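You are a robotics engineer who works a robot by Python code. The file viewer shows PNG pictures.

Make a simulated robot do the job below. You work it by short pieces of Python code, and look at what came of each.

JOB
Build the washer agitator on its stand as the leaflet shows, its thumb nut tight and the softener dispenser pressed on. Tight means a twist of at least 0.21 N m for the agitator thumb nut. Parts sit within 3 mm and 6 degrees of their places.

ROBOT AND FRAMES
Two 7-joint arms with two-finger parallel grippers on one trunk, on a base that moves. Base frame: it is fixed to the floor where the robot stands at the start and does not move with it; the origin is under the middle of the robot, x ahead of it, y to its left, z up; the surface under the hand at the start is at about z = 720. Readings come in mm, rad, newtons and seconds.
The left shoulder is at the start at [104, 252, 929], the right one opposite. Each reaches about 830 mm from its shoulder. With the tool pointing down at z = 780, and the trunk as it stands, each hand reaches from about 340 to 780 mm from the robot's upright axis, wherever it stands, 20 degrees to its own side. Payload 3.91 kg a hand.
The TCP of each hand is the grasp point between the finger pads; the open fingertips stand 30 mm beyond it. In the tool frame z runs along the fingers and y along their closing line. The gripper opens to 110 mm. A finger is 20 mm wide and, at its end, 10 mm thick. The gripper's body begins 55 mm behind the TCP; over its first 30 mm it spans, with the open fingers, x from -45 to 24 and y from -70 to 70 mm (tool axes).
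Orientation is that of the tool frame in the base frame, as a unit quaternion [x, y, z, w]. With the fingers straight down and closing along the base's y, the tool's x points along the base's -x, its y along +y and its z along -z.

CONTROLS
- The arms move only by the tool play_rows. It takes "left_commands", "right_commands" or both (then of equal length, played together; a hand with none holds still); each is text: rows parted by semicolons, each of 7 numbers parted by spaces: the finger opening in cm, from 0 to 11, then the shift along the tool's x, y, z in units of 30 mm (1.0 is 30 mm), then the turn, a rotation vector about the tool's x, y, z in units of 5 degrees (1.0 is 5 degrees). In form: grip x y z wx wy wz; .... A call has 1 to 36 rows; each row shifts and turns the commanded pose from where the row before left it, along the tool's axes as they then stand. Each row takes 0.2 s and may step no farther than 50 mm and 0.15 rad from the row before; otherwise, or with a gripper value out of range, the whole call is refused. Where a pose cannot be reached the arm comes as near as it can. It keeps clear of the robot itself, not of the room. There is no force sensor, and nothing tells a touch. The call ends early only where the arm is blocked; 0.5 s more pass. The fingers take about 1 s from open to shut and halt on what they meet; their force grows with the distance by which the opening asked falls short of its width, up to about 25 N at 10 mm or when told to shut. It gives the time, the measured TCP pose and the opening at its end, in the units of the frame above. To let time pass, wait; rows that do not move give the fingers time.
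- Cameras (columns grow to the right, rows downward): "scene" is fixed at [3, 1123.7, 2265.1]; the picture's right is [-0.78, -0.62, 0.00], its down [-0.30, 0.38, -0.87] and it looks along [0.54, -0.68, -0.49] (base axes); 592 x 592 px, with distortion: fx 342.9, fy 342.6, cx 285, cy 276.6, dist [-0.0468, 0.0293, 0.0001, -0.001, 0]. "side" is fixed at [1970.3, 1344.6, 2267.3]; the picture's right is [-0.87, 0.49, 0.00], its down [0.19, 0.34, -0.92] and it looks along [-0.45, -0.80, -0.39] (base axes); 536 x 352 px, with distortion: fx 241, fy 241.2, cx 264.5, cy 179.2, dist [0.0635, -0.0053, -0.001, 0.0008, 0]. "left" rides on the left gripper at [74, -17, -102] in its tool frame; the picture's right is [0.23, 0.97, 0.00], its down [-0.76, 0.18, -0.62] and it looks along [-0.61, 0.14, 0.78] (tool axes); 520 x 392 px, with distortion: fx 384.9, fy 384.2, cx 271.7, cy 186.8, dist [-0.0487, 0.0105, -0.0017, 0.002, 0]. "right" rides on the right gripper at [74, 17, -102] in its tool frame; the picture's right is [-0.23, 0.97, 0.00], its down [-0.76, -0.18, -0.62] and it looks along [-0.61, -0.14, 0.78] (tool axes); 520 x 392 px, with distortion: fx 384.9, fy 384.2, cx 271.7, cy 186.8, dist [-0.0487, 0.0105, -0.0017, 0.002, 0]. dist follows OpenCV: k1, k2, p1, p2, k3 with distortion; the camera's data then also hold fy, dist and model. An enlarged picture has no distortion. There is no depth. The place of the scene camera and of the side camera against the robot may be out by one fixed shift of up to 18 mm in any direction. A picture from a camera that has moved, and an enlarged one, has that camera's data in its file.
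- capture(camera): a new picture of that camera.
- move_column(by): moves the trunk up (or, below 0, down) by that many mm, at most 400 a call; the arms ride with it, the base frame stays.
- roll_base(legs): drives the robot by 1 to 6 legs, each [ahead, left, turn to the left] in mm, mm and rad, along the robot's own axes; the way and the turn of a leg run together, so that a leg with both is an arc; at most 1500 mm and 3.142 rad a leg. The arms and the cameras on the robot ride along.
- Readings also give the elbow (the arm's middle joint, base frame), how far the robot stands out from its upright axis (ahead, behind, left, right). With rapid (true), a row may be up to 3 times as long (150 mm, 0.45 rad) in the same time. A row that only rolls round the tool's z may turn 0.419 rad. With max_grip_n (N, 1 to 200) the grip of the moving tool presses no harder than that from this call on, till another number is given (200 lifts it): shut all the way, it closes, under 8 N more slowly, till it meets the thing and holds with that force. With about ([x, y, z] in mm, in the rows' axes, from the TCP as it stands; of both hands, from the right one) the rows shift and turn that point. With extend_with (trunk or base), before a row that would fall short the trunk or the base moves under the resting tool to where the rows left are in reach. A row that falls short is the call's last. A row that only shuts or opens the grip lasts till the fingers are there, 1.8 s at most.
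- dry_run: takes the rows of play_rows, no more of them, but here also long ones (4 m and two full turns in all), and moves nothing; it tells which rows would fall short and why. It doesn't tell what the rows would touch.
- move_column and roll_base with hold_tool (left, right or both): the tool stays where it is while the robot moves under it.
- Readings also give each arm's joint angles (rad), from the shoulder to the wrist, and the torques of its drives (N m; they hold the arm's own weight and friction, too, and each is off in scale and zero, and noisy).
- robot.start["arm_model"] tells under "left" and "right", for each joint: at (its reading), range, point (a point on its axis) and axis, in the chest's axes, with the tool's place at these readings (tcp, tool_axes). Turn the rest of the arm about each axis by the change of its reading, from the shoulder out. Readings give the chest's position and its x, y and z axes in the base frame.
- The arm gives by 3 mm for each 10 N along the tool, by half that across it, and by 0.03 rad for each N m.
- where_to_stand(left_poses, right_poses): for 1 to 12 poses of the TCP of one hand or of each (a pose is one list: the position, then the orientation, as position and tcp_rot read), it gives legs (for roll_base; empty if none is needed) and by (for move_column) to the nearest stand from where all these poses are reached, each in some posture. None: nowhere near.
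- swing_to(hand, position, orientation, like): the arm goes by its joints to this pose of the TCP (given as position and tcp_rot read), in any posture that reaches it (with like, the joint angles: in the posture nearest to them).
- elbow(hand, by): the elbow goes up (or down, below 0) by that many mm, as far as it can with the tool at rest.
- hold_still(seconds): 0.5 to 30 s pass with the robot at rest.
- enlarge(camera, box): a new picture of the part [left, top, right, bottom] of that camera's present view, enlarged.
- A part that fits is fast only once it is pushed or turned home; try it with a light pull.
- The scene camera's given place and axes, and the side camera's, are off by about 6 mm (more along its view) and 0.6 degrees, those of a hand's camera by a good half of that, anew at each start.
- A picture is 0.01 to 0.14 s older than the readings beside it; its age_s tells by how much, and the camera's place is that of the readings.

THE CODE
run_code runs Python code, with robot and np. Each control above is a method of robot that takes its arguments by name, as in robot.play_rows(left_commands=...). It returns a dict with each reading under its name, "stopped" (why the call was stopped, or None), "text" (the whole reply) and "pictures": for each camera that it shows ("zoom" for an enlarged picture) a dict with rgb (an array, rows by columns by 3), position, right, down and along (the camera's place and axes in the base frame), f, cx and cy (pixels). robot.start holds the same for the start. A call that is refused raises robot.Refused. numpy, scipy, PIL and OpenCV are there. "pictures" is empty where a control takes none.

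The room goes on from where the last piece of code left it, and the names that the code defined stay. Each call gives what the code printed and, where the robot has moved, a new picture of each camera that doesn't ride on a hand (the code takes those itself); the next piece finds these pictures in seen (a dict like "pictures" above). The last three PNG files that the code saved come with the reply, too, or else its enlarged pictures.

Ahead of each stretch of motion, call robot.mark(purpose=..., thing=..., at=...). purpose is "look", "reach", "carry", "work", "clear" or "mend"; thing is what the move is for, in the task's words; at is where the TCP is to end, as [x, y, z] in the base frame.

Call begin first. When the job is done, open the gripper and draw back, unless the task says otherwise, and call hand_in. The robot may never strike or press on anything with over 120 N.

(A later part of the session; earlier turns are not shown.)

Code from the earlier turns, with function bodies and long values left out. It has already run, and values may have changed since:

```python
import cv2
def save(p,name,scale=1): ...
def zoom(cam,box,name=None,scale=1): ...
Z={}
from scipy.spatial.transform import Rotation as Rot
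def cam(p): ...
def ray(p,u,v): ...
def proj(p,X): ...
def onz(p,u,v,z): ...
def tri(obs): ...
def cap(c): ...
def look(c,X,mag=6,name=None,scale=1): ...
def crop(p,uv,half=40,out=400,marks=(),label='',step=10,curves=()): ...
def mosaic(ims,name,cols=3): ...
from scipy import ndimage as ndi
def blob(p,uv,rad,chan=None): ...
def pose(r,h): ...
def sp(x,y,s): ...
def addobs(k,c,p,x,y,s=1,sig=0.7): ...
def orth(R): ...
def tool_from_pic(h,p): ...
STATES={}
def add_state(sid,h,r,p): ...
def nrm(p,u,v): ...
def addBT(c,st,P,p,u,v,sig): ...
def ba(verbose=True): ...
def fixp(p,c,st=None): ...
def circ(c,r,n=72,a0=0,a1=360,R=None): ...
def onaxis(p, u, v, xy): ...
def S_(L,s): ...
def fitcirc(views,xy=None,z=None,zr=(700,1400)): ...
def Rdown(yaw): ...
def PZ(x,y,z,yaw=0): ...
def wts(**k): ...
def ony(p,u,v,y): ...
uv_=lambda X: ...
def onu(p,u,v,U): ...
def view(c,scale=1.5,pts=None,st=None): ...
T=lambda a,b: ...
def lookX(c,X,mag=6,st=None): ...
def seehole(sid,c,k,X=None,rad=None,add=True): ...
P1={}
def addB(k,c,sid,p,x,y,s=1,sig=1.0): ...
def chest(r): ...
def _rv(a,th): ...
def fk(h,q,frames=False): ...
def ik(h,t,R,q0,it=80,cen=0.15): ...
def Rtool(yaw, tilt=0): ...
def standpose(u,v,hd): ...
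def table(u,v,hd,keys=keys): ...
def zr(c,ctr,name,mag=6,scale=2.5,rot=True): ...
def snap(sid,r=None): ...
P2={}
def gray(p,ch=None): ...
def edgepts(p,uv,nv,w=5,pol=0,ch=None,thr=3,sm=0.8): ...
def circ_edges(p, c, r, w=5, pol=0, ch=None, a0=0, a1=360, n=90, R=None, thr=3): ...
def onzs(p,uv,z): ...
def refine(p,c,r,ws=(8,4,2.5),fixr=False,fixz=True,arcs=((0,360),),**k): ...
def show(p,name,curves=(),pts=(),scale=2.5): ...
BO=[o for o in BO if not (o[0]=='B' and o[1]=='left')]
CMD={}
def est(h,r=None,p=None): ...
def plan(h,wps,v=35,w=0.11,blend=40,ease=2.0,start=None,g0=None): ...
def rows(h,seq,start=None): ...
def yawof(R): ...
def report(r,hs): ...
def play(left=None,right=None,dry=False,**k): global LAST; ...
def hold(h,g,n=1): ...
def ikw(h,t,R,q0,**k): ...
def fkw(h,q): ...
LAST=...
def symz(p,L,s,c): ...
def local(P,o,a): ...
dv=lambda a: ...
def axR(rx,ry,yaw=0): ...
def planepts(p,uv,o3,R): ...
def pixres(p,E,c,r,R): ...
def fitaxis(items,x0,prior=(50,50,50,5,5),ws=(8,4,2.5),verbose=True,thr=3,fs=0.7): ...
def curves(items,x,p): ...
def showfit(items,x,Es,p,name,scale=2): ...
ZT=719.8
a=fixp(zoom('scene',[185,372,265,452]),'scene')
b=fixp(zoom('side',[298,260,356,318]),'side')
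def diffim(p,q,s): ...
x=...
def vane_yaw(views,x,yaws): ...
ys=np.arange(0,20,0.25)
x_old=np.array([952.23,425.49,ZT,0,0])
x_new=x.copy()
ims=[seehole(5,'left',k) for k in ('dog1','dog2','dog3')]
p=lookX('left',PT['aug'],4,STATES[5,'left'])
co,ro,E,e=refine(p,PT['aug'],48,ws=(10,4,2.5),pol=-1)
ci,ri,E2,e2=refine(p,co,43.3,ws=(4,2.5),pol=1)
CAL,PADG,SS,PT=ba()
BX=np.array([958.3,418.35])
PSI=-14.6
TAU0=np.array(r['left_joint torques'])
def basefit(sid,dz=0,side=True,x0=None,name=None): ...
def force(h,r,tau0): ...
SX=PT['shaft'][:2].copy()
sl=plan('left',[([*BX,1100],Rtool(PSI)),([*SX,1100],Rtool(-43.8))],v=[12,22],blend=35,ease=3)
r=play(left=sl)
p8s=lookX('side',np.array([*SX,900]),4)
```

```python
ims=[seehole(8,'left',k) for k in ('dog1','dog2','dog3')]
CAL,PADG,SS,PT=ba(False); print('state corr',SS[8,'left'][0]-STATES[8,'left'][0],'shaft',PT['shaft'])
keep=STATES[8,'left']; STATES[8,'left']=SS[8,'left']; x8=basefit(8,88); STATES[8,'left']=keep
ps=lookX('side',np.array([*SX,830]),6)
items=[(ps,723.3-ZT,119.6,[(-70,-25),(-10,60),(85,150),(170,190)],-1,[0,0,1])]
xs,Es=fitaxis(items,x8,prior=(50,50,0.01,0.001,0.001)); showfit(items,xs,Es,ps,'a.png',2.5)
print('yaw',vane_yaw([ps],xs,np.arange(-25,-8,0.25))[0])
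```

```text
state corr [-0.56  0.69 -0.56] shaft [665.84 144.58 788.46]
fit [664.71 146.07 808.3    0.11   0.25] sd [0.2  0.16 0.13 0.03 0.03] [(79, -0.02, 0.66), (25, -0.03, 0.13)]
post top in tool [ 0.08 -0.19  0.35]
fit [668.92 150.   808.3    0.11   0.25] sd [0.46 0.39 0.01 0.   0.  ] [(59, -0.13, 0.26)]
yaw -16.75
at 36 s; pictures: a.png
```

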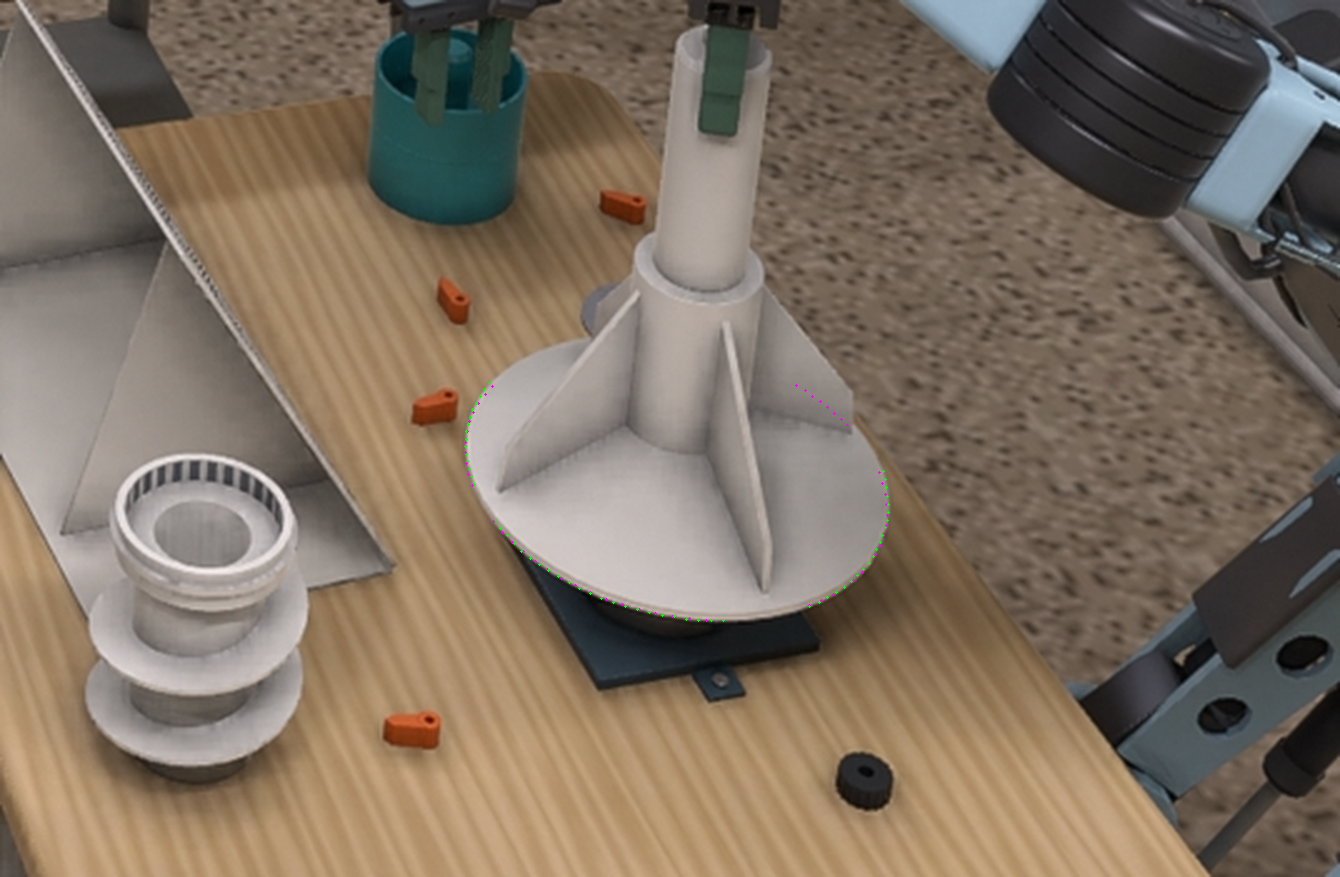

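```python
TAU0=np.array(LAST['left_joint torques'])
C=CMD['left'][0]+[1.2,-1.8,0]
r=play(left=plan('left',[([C[0],C[1],1087],),([C[0],C[1],1070],)],v=[7,4],blend=5,ease=1))
print(force('left',r,TAU0)[:2])
snap(9); x9=basefit(9,58,name='a.png')
```

```text
NOTE ["left joints allow a turn about the tool's z of: [4.189, -2.094]"]
t 37.7 stopped None
left at [ 667.36  142.46 1070.09] err [ 0.42 -0.46  0.09] rot err(deg) [0.09 0.21 0.01] yaw -43.8 w 51.2 q [ 2.54  0.22 -1.72  1.69  2.04 -1.49  1.12] tau [23.15  1.91  7.53 -2.11 -0.69  0.12 -0.09]
chest [322.4, 320.3, 1133.0]
(array([-0.37, -0.14,  1.06]), np.float64(1.039435097435009))
fit [666.44 144.41 778.24   0.26   0.4 ] sd [0.2  0.16 0.14 0.03 0.04] [(74, 0.01, 0.82), (25, 0.03, 0.08)]
post top in tool [ 0.22 -0.18  0.24]
at 38 s; pictures: scene, side, a.png
```

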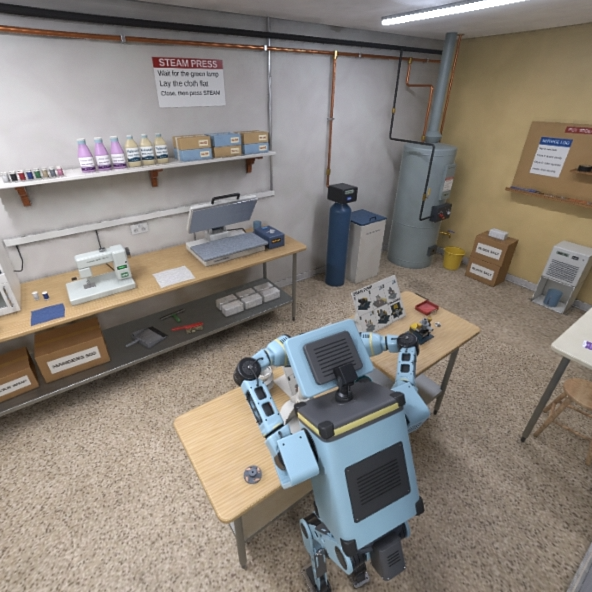

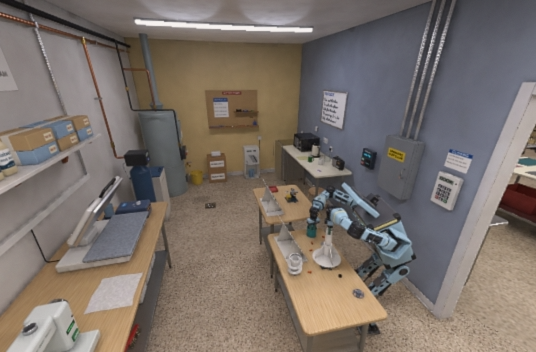

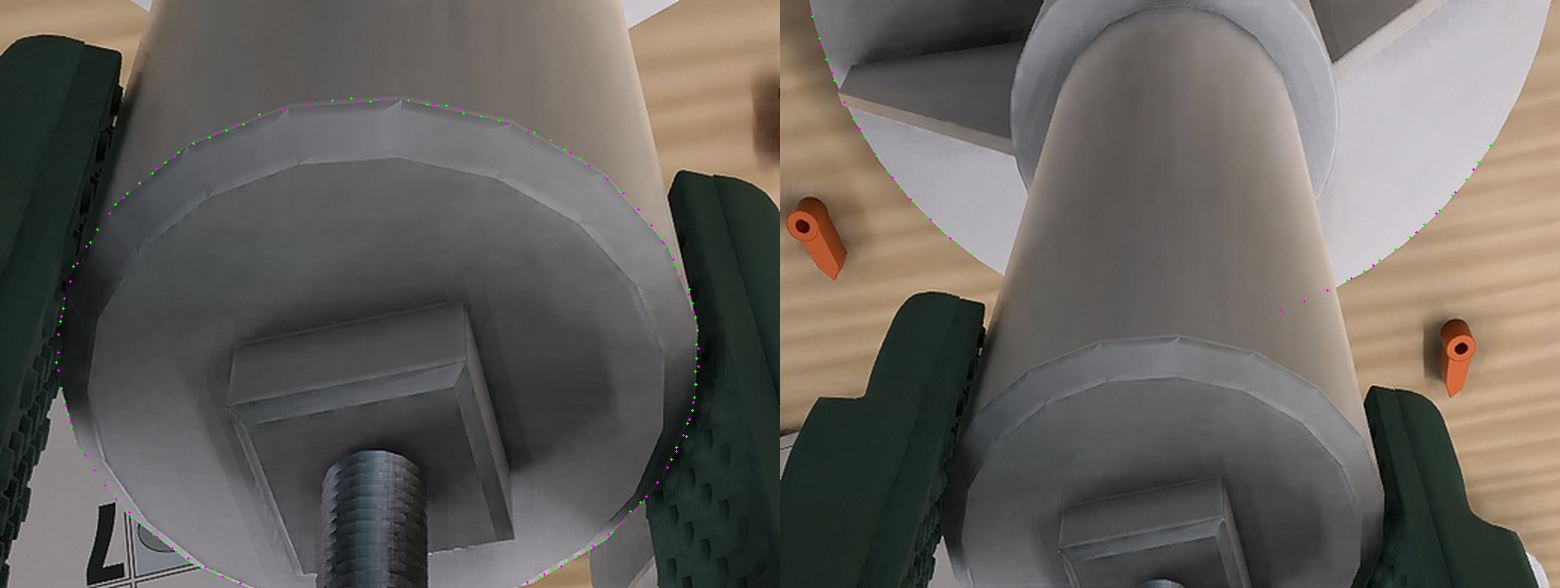

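```python
C=CMD['left'][0]+[-0.9,1.3,0]
r=play(left=plan('left',[([C[0],C[1],1044],),([C[0],C[1],1037],)],v=[6,3],blend=0,ease=1))
print(force('left',r,TAU0)[:2])
snap(10); x10=basefit(10,28.5,name='a.png')
ps=lookX('side',np.array([*SX,830]),6,); save(ps,'b.png',2.5)
```

```text
NOTE ["left joints allow a turn about the tool's z of: [4.189, -2.094]"]
t 39.5 stopped None
left at [ 665.29  143.23 1041.78] err [-0.76 -0.99  4.78] rot err(deg) [-0.3  -0.13  0.01] yaw -43.8 w 51.2 q [ 2.51  0.22 -1.75  1.73  1.99 -1.44  1.15] tau [17.2   0.77  4.94 -0.57 -0.52  0.48 -0.06]
chest [322.2, 320.9, 1132.9]
(array([ -1.07,  -1.79, -12.03]), np.float64(-11.74964690323829))
fit [666.38 142.81 749.84  -0.1    0.09] sd [0.2  0.16 0.13 0.03 0.03] [(65, 0.02, 0.56), (25, -0.0, 0.1)]
post top in tool [ 0.07 -0.19  0.27]
at 40 s; pictures: scene, side, a.png, b.png
```

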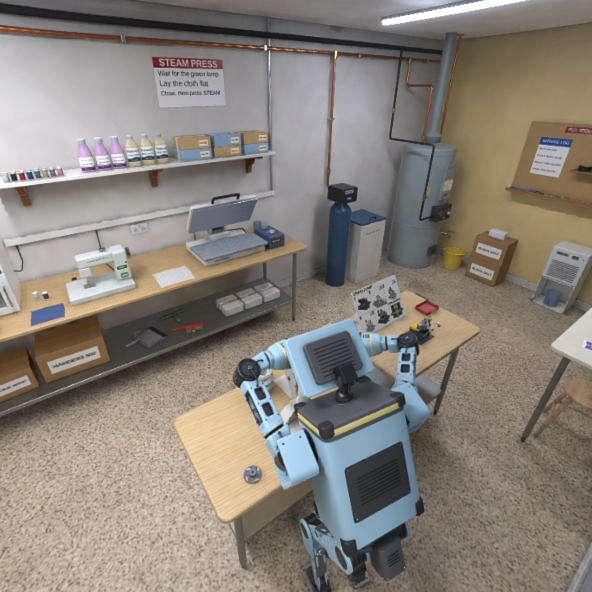

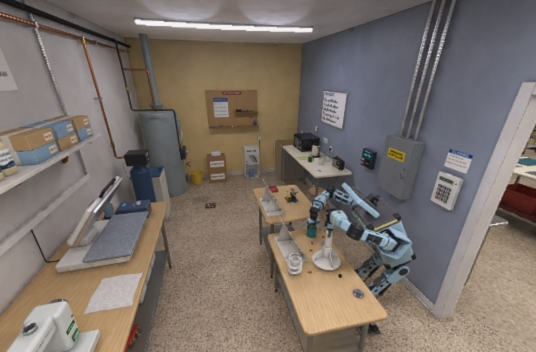

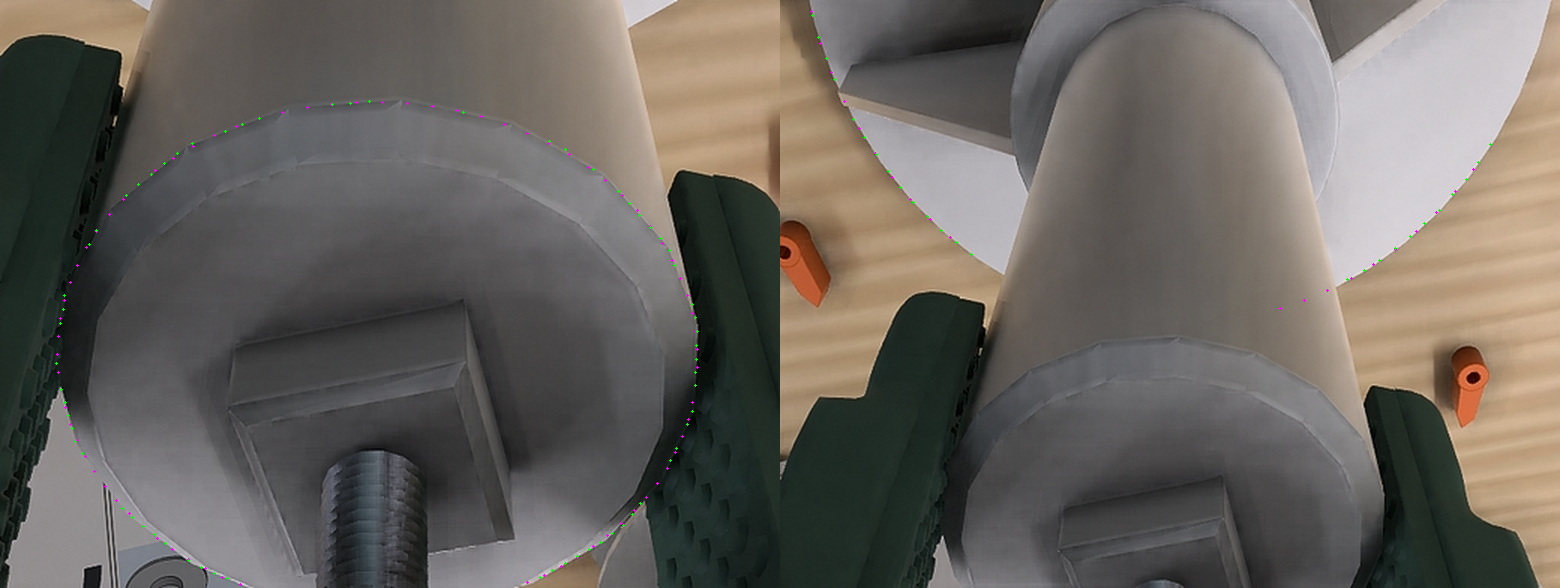

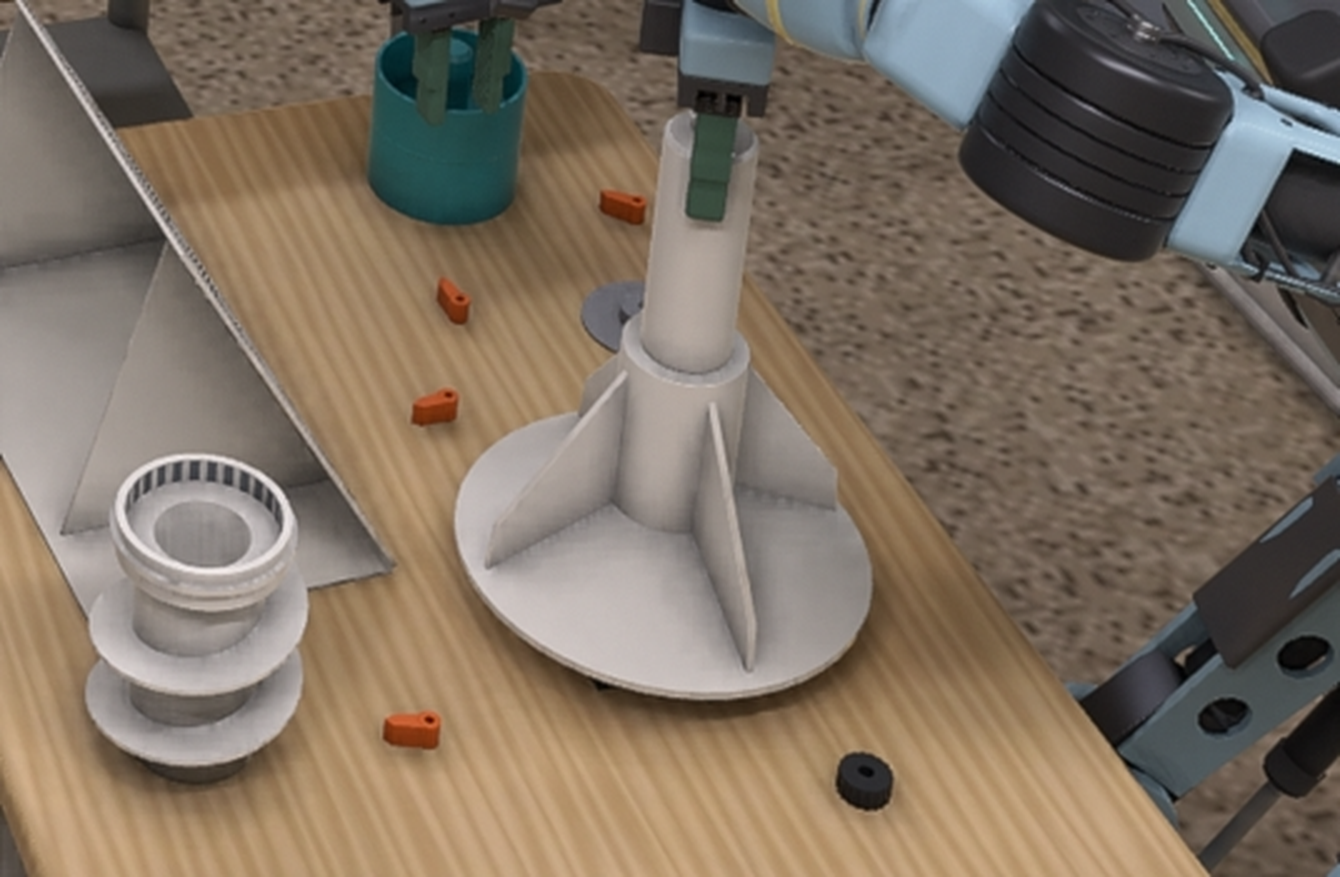

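```python
ims=[seehole(10,'left',k) for k in ('dog1','dog2','dog3')]
CAL,PADG,SS,PT=ba(False); print('state corr',SS[10,'left'][0]-STATES[10,'left'][0],'shaft',PT['shaft'],'dog',PT['dog1'])
keep=STATES[10,'left']; STATES[10,'left']=SS[10,'left']; x10=basefit(10,29); STATES[10,'left']=keep
pl_=fixp(P1['l'],'left',SS[1,'left']); pr_=fixp(P1['r'],'right',SS[1,'right'])
for a_,b_ in [((491,397),(588,323)),((620,457),(705,329))]: print(tri([(pl_,*sp(*a_,2.5)),(pr_,*sp(*b_,2.5))]))
psd=fixp(Z['sd_stand'],'side')
items=[(pl_,0,52,[(0,360)],0,None),(pr_,0,52,[(0,360)],0,None)]
print(refine(pr_,[*SX,749],52,ws=(8,4,2))[:2],refine(pl_,[*SX,749],52,ws=(8,4,2))[:2])
# side camera: same features of the base, standing on the table and on the stand
for nm,p,x0 in [('table',fixp(Z['sd_base'],'side'),[952.15,424.5,ZT,0,0]),('stand',fixp(ps,'side'),[665.8,144.6,749,0,0])]:
    items=[(p,868.3-ZT,35.6,[(-40,140)],0,None)]
    fitaxis(items,x0,prior=(0.01,0.01,50,0.001,0.001),ws=(3,2))
```

```text
state corr [-0.06  0.94  0.62] shaft [665.7  144.53 788.21] dog [861.62 171.43 734.69]
fit [666.39 144.21 750.58  -0.01   0.07] sd [0.2  0.16 0.13 0.03 0.03] [(66, 0.01, 0.54), (25, -0.02, 0.09)]
post top in tool [ 0.12 -0.22  0.15]
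(array([653.87, 137.64, 748.34]), [0.05, 0.05])
(array([659.25, 156.46, 748.89]), [0.09, 0.09])
(array([665.45, 144.13, 749.  ]), 48.73843226972828) (array([665.34, 144.81, 749.  ]), 49.30016426171935)
fit [952.15 424.5  719.54  -0.    -0.  ] sd [0.01 0.01 0.3  0.   0.  ] [(60, -0.08, 0.22)]
fit [665.8  144.6  751.43   0.     0.  ] sd [0.01 0.01 0.69 0.   0.  ] [(56, -0.16, 0.6)]
at 40 s; pictures: 192_zoom.png, 193_zoom.png, 194_zoom.png
```

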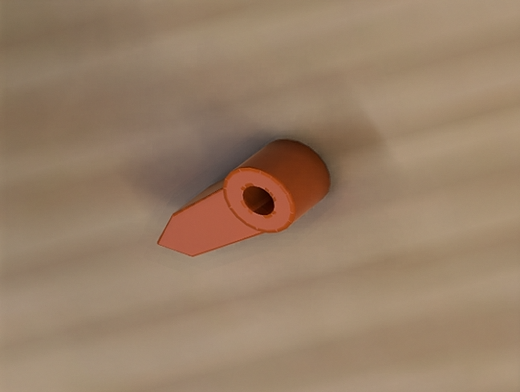

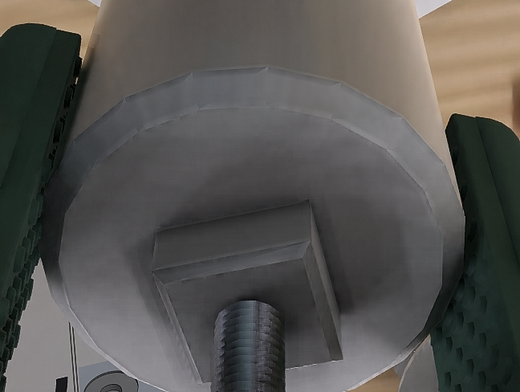

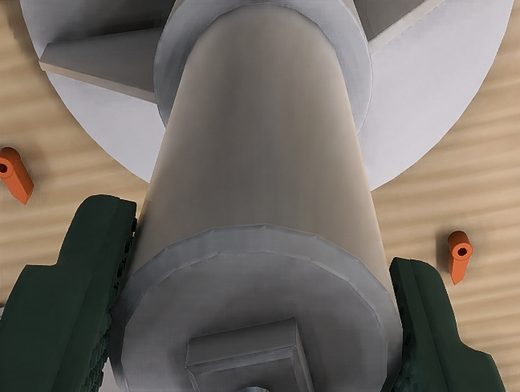

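```python
robot.mark(purpose='work',thing='agitator base',at=[float(SX[0]),float(SX[1]),1039.0])
psA=ps
C=CMD['left'][0].copy()
r=play(left=plan('left',[([C[0],C[1],1030],)],v=3,ease=1))
print(force('left',r,TAU0)[:2])
snap(11); x11=basefit(11,29)
ps=lookX('side',np.array([*SX,830]),6,); diffim(psA,ps,2.5).save('b.png')
def shift(p,q,box):
    l,t,r_,b=box; A=gray(p)[t:b,l:r_].astype(np.float32); B=gray(q)[t:b,l:r_].astype(np.float32)
    M=np.eye(2,3,dtype=np.float32); cc,M=cv2.findTransformECC(A,B,M,cv2.MOTION_TRANSLATION,(3,100,1e-6),None,3); return M[:,2],cc
print(psA['cx'],ps['cx'],psA['cy'],ps['cy'],shift(psA,ps,(185,120,345,265)),proj(ps,[[*SX,800],[*SX,801]]))
```

```text
NOTE ["left joints allow a turn about the tool's z of: [4.189, -2.094]"]
t 40.5 stopped None
left at [ 666.55  144.25 1041.88] err [ 0.51  0.02 11.88] rot err(deg) [-0.34 -0.23  0.01] yaw -43.8 w 51.3 q [ 2.5   0.23 -1.75  1.73  1.99 -1.44  1.15] tau [10.57 -0.77  0.94  0.79 -0.4   0.87 -0.01]
chest [322.7, 322.4, 1132.5]
(array([ -0.63,  -4.37, -28.22]), np.float64(-27.211654629489193))
fit [666.34 143.76 749.41  -0.09   0.06] sd [0.2  0.16 0.14 0.03 0.03] [(68, -0.05, 0.59), (25, 0.0, 0.08)]
post top in tool [ 0.13 -0.23  0.13]
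-104.1 -103.1 -262.6 -260.9 (array([0.06, 0.44], dtype=float32), 0.978141026963328) [[267.51 192.81]
 [267.57 192.27]]
at 41 s; pictures: scene, side, b.png
```

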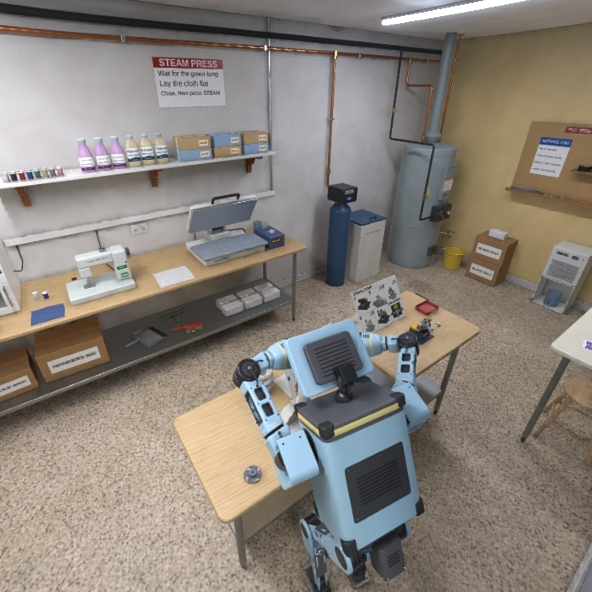

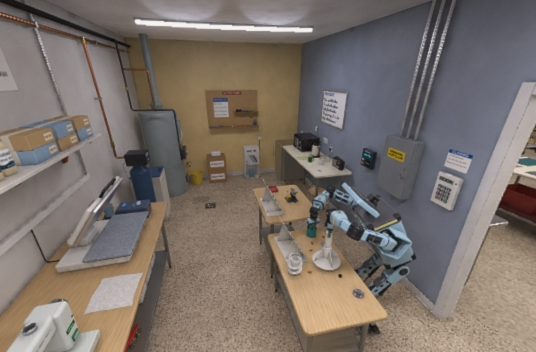

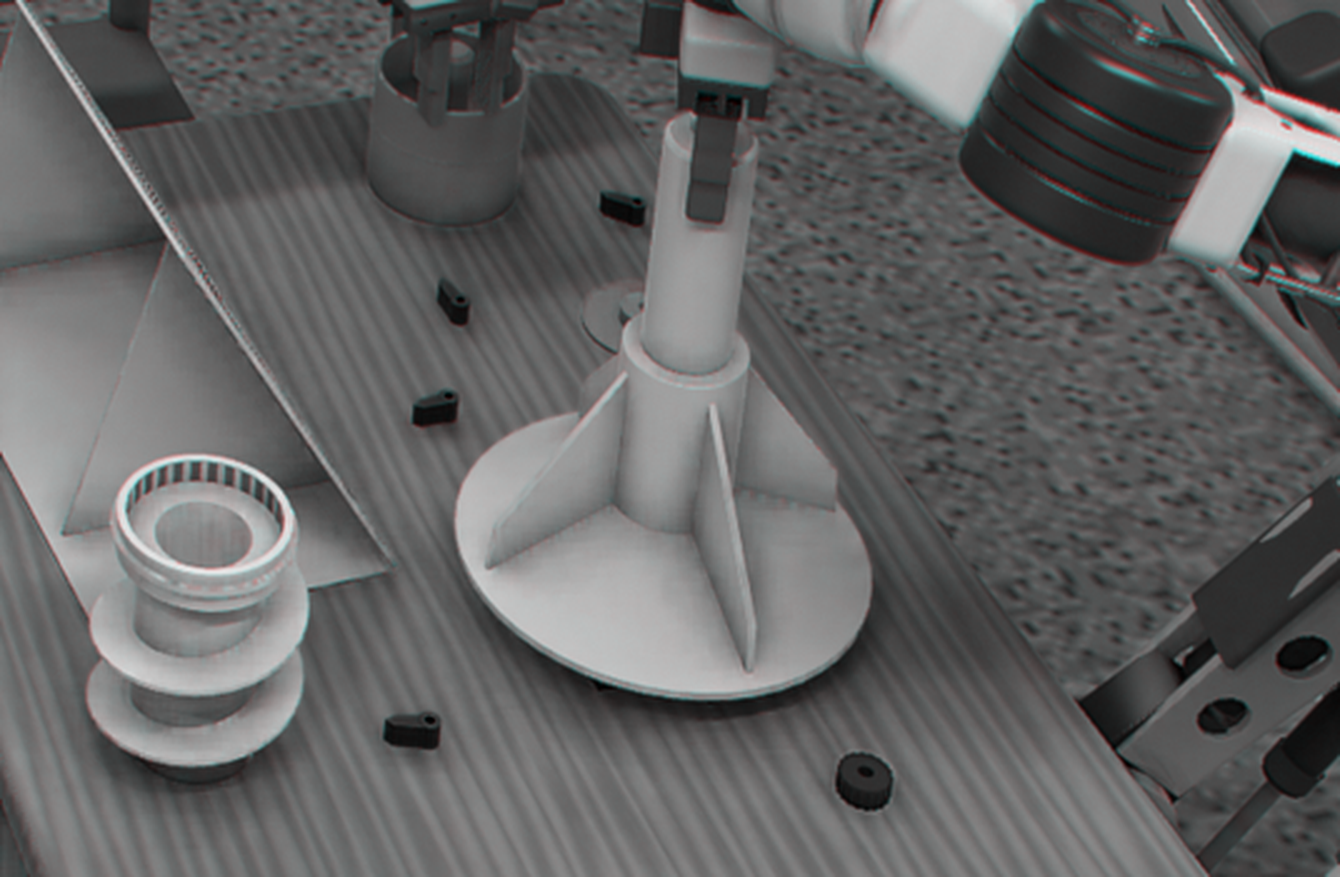

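```python
sca=fixp(Z['sc_aug'],'scene'); AX=PT['aug'][:2]; print(PT['aug'])
pg=fixp(P2['aug'],'right',SS[2,'right'])
def profile(p,axis_xy,az,rs,zs,name):
    out=[]
    for r_ in rs:
        P=np.array([[axis_xy[0]+r_*np.cos(np.radians(az)),axis_xy[1]+r_*np.sin(np.radians(az)),z] for z in zs]); out.append(proj(p,P))
    return out
ims=[]
for p in (sca,pg):
    d=p['position'][:2]-AX; az=np.degrees(np.arctan2(d[1],d[0])); 
    cs=[proj(p,circ([*AX,z],r_,40,az-100,az+100)) for r_,z in [(48,878.5),(48,870.5),(51.5,870.5),(51.5,863.5),(46,851)]]
    ims.append(crop(p,proj(p,[[*AX,860]])[0],150,750,[],'',20,cs))
mosaic(ims,'a.png',2)
ps=lookX('side',np.array([*AX,850]),6); crop(ps,proj(ps,[[*AX,850]])[0],50,750).save('b.png')
```

```text
[975.46 101.94 878.69]
at 41 s; pictures: a.png, b.png
```

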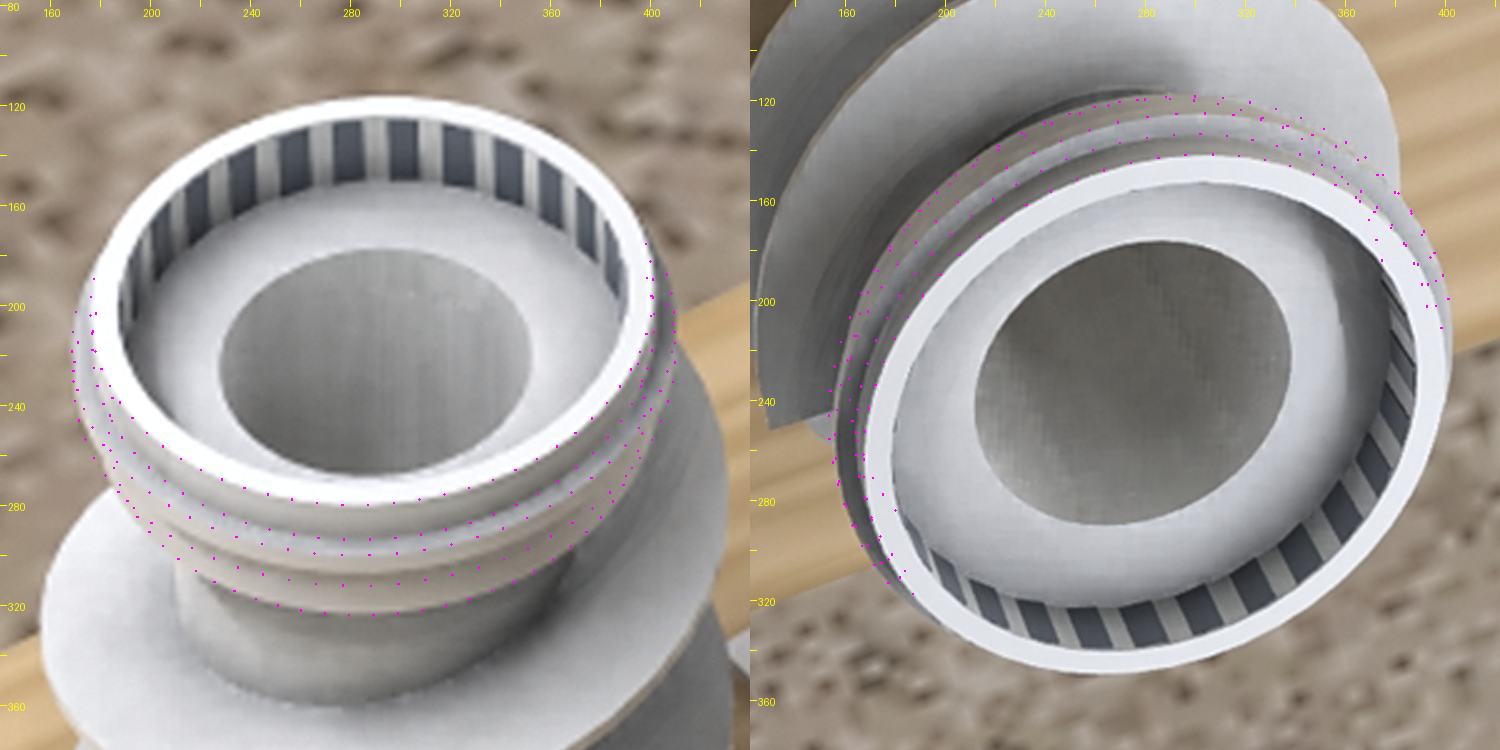

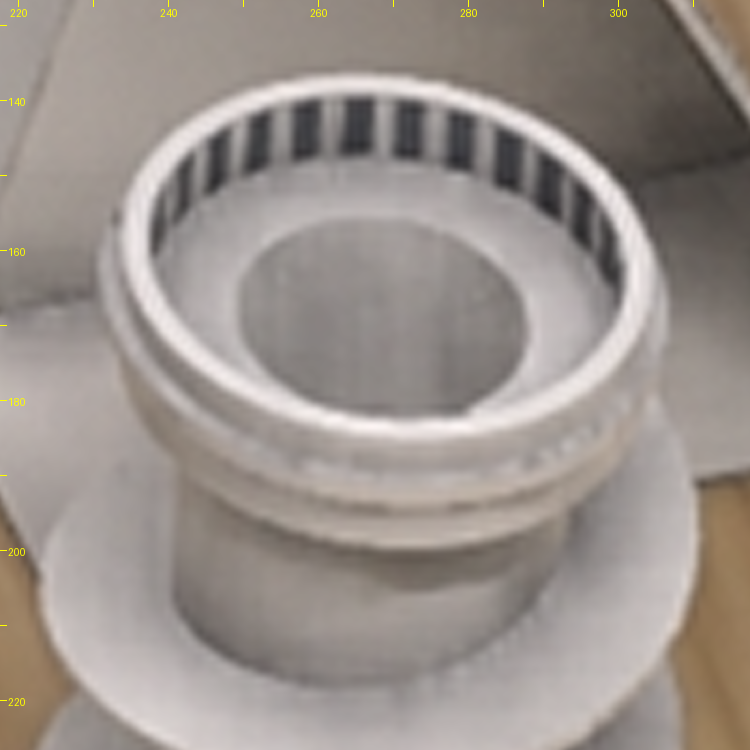

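```python
AXS=np.array([666.2,144.2])   # axis of the assembly
ZB=749.8; ZSTUD=1061.3+30; ZPOST=1013.6+30; ZCOL=868.4+30
Rg=Rtool(-57,25); Rp=Rtool(-142.5,25); BEAD=868.6-719.8
def augT(xy,zbottom,R): return np.array([xy[0],xy[1],zbottom+BEAD])-18*R[:,2]
G0=augT(AX,719.8,Rg); PRE=G0+[0,0,70]
C=CMD['left'][0].copy()
s_rel=plan('left',[([C[0],C[1],1042],None,5.6)],v=6,ease=1)
end=lambda s:(s[-1][0],s[-1][1])
s_go=plan('left',[([C[0],C[1],1046],None,6.8),([C[0],C[1],1150],None,7.5),([850,150,1110],Rtool(-52,15),10),(PRE,Rg,11.0)],v=[4,30,40,35],blend=35,start=end(s_rel),g0=5.6)
s_dn=plan('left',[(G0,)],v=15,start=end(s_go),g0=11)
def carry_aug(start):
    return plan('left',[(start[0]+[-5,5,90],Rg),(augT([925,135],960,Rtool(-70,25)),Rtool(-70,25)),(augT([790,160],1112,Rtool(-115,25)),Rtool(-115,25)),(augT(AXS,1112,Rp),Rp)],v=[18,28,28,22],w=0.09,blend=50,ease=3,start=start,g0=0)
s_c=carry_aug(end(s_dn)); s_in=plan('left',[(augT(AXS,ZCOL,Rp),)],v=15,start=end(s_c),g0=0)
print(len(s_rel),len(s_go),len(s_dn),len(s_c),len(s_in))
r=play(left=s_rel+s_go+s_dn+s_c+s_in,dry=True)
q=np.array(LAST['left_joint angles']); Rz=Rot.from_euler('z',-0.468).as_matrix(); O=np.array([281,342,0])
for t,R,g in (s_go+s_dn+s_c+s_in)[::4]:
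    q,e,m,el=ikw('left',t,R,q); print(t.round(),'e %.1f m %.2f'%(e,m),q,'wrist',(Rz.T@(t-190*R[:,2]-O)).round())
```

```text
4 17 7 28 17
73 rows: every row is in reach
[ 666.  144. 1043.] e 0.0 m 0.44 [ 2.37  0.24 -1.6   1.73  1.88 -1.57  1.19] wrist [ 433.   -3. 1233.]
[ 668.  144. 1131.] e 0.0 m 0.31 [ 2.51  0.22 -1.53  1.59  2.02 -1.69  1.12] wrist [ 435.   -2. 1321.]
[ 810.  149. 1119.] e 0.0 m 0.41 [ 2.42  0.35 -1.56  1.43  1.77 -1.6   0.69] wrist [ 524.   82. 1305.]
[ 911.  129. 1032.] e 0.0 m 0.61 [ 2.17  0.36 -1.49  1.23  1.5  -1.4   0.4 ] wrist [ 601.  125. 1211.]
[971. 108. 955.] e 0.0 m 0.66 [ 1.99  0.26 -1.39  0.94  1.35 -1.23  0.15] wrist [ 652.  143. 1127.]
[971. 108. 913.] e 0.0 m 0.66 [ 1.9   0.25 -1.35  0.93  1.28 -1.19  0.14] wrist [ 652.  143. 1085.]
[971. 108. 888.] e 0.0 m 0.65 [ 1.85  0.25 -1.33  0.91  1.24 -1.16  0.13] wrist [ 652.  143. 1060.]
[968. 112. 947.] e 0.0 m 0.68 [ 1.94  0.28 -1.33  0.98  1.29 -1.25  0.16] wrist [ 647.  145. 1120.]
[ 947.  126. 1040.] e 0.0 m 0.64 [ 2.11  0.35 -1.36  1.09  1.45 -1.36  0.12] wrist [ 627.  155. 1212.]
[ 909.  144. 1138.] e 0.0 m 0.52 [ 2.29  0.39 -1.37  1.15  1.67 -1.48 -0.02] wrist [ 595.  166. 1310.]
[ 852.  156. 1208.] e 0.0 m 0.40 [ 2.41  0.39 -1.34  1.16  1.88 -1.61 -0.29] wrist [ 563.  166. 1380.]
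[ 789.  164. 1268.] e 0.0 m 0.26 [ 2.52  0.34 -1.31  1.13  2.08 -1.75 -0.53] wrist [ 531.  150. 1440.]
[ 705.  154. 1277.] e 0.0 m 0.22 [ 2.52  0.28 -1.24  1.24  2.2  -1.79 -0.65] wrist [ 488.   99. 1449.]
[ 672.  149. 1274.] e 0.0 m 0.21 [ 2.51  0.25 -1.21  1.29  2.23 -1.79 -0.68] wrist [ 471.   76. 1446.]
[ 672.  149. 1220.] e 0.0 m 0.31 [ 2.41  0.31 -1.23  1.45  2.18 -1.7  -0.65] wrist [ 471.   76. 1392.]
[ 672.  149. 1163.] e 0.0 m 0.40 [ 2.32  0.36 -1.27  1.59  2.11 -1.61 -0.64] wrist [ 471.   76. 1335.]
[ 672.  149. 1106.] e 0.0 m 0.49 [ 2.22  0.4  -1.31  1.69  2.03 -1.52 -0.64] wrist [ 471.   76. 1278.]
[ 672.  149. 1064.] e 0.0 m 0.54 [ 2.15  0.42 -1.35  1.75  1.97 -1.46 -0.64] wrist [ 471.   76. 1236.]
at 41 s; pictures: scene, side
```

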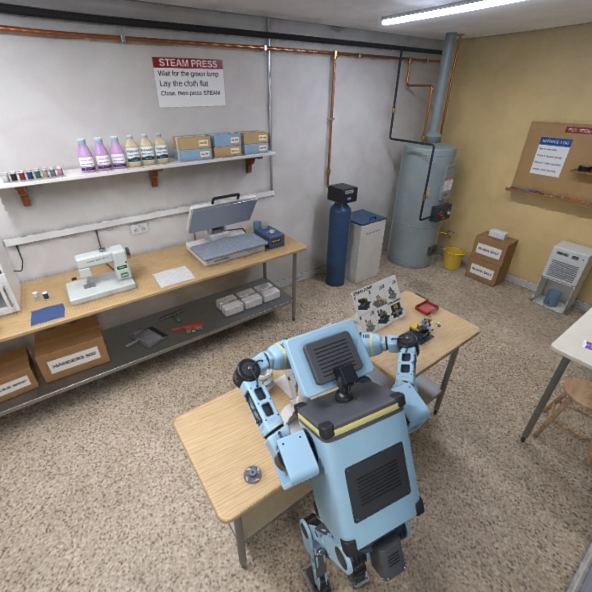

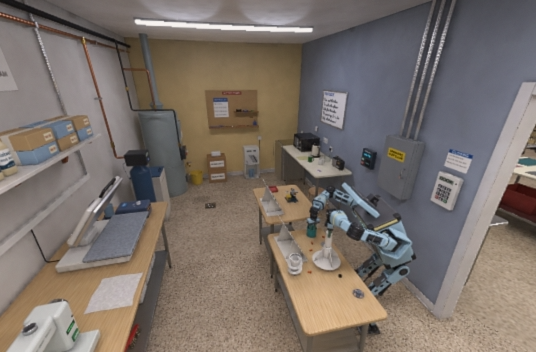

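```python
robot.mark(purpose='clear',thing='agitator base',at=[float(C[0]),float(C[1]),1044.0])
r=play(left=plan('left',[([C[0],C[1],1041.5],None,4.0),([C[0],C[1],1042.5],None,7.0)],v=6,blend=0,ease=1))
robot.mark(purpose='reach',thing='auger',at=[float(a) for a in G0])
s_go=plan('left',[([C[0],C[1],1150],None,7.5),([850,150,1110],Rtool(-52,15),10),(PRE,Rg,11.0)],v=[30,40,35],blend=35)
r=play(left=s_go)
snap(12)
mosaic([view('left',1.5,PT),view('right',1.5,PT)],'a.png',2)
ps=lookX('side',np.array([*AX,930]),4); save(ps,'b.png',2.5)
```

```text
NOTE ["left joints allow a turn about the tool's z of: [4.189, -2.094]"]
t 41.8 stopped None
left at [ 666.48  143.76 1043.46] err [ 0.43 -0.46  0.96] rot err(deg) [-0.11  0.04  0.01] yaw -43.8 w 69.8 q [ 2.5   0.23 -1.75  1.73  1.99 -1.44  1.15] tau [20.7   1.4   6.21 -1.38  0.06  0.13 -0.08]
chest [322.8, 321.3, 1132.1]
NOTE ["left joints allow a turn about the tool's z of: [3.142, -2.793]"]
t 45.4 stopped None
left at [972.87 108.6  956.68] err [1.56 0.29 1.77] rot err(deg) [ 0.14 -0.05  0.01] yaw -57.0 w 109.5 q [ 2.15  0.26 -1.76  0.94  1.67 -1.06  0.16] tau [27.59 -0.01  5.15  0.22 -0.28  0.61 -0.05]
chest [322.9, 321.3, 1131.9]
at 45 s; pictures: scene, side, a.png, b.png
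```

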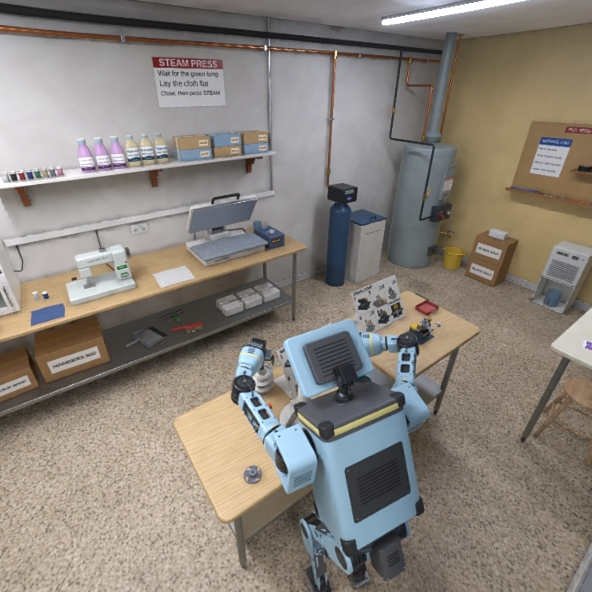

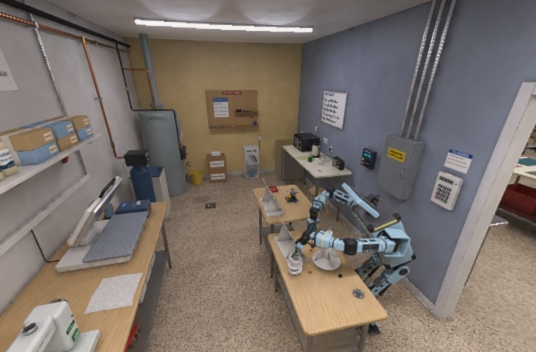

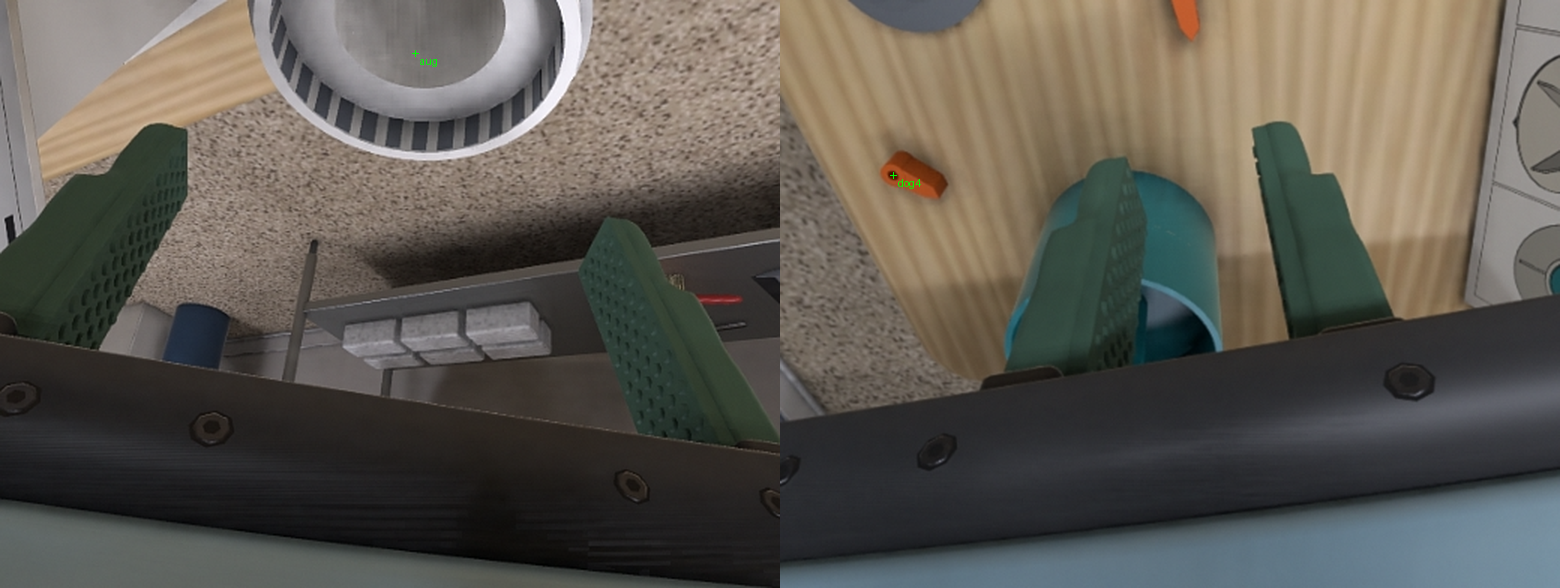

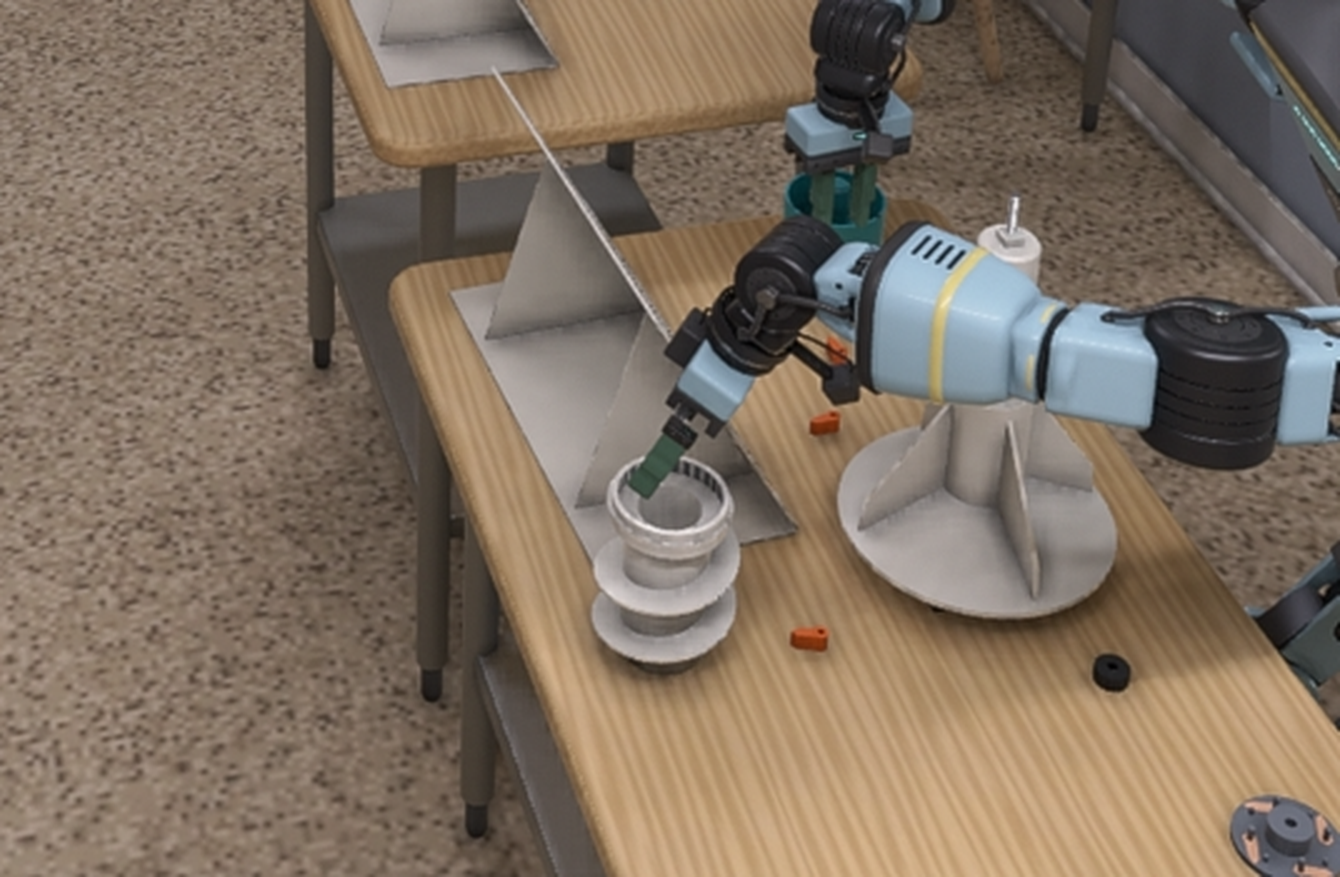

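```python
def augfit(sid,x0,box,arcs=None,prior=(50,50,50,5,5),name=None,ws=(14,7,3),bore=True):
    st=STATES[sid,'left']; p=fixp(zoom('left',box),'left',st); yw=yawof(st[1]); arcs=arcs or [(yw-180,yw+180)]
    items=[(p,158.9,48.03,arcs,-1,None),(p,158.9,43.35,arcs,1,None)]
    if bore: items.append((p,143.9,26.85,arcs,1,None))
    x,Es=fitaxis(items,x0,prior=prior,ws=ws)
    if name: showfit(items,x,Es,p,name)
    t,R=st; Ra=axR(x[3],x[4]); print('bead centre in tool',R.T@(x[:3]+Ra[:,2]*BEAD-t),'world',x[:3]+Ra[:,2]*BEAD)
    return x
x=augfit(12,[*AX,719.8,0,0],[160,0,400,180],prior=(50,50,50,0.001,0.001),name='a.png')
t,R=STATES[12,'left']; d=(x[:3]+[0,0,BEAD]-18*R[:,2])-t; print('move',d)
```

```text
fit [976.13 101.12 720.15  -0.    -0.  ] sd [0.08 0.09 0.1  0.   0.  ] [(71, -0.0, 0.11), (77, -0.33, 0.42), (70, 0.29, 0.3)]
bead centre in tool [30.36 -1.8  82.29] world [976.13 101.12 868.95]
move [ -1.57  -0.49 -71.11]
at 45 s; pictures: a.png
```

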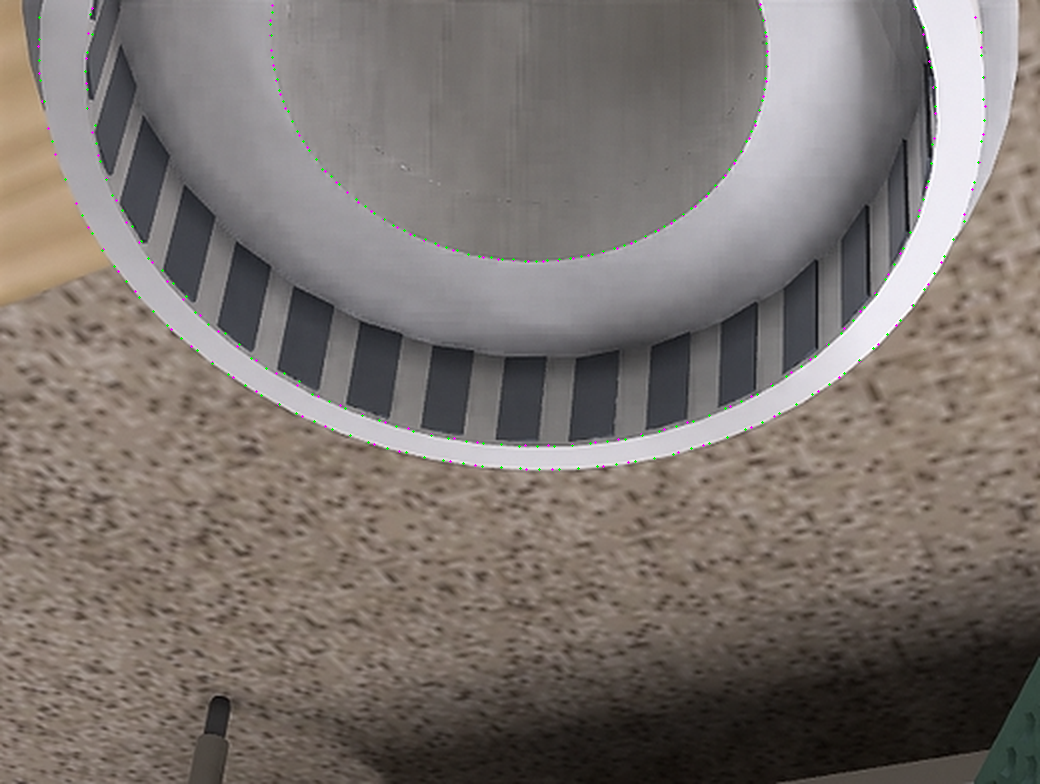

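```python
G0=CMD['left'][0]+d
r=play(left=plan('left',[(CMD['left'][0]+[d[0],d[1],-35],),(G0,)],v=14,blend=10))
snap(13)
x=augfit(13,x,[110,60,420,294],prior=(50,50,50,0.001,0.001),name='a.png')
ps=lookX('side',np.array([*AX,880]),6); save(ps,'b.png',2.5)
```

```text
NOTE ["left joints allow a turn about the tool's z of: [3.142, -2.793]"]
t 47.3 stopped None
left at [971.26 108.01 882.82] err [ 1.51  0.18 -0.99] rot err(deg) [ 0.24 -0.1   0.03] yaw -57.0 w 109.5 q [ 2.04  0.25 -1.79  0.91  1.62 -0.95  0.16] tau [27.77 -0.25  5.3  -0.01 -0.2   0.59 -0.13]
chest [324.0, 321.7, 1133.2]
fit [976.22 101.64 720.13   0.    -0.  ] sd [0.06 0.06 0.05 0.   0.  ] [(91, -0.02, 0.1), (94, -0.16, 0.28), (86, 0.28, 0.28)]
bead centre in tool [-0.97 -0.06 15.93] world [976.22 101.64 868.93]
at 47 s; pictures: scene, side, a.png, b.png
```

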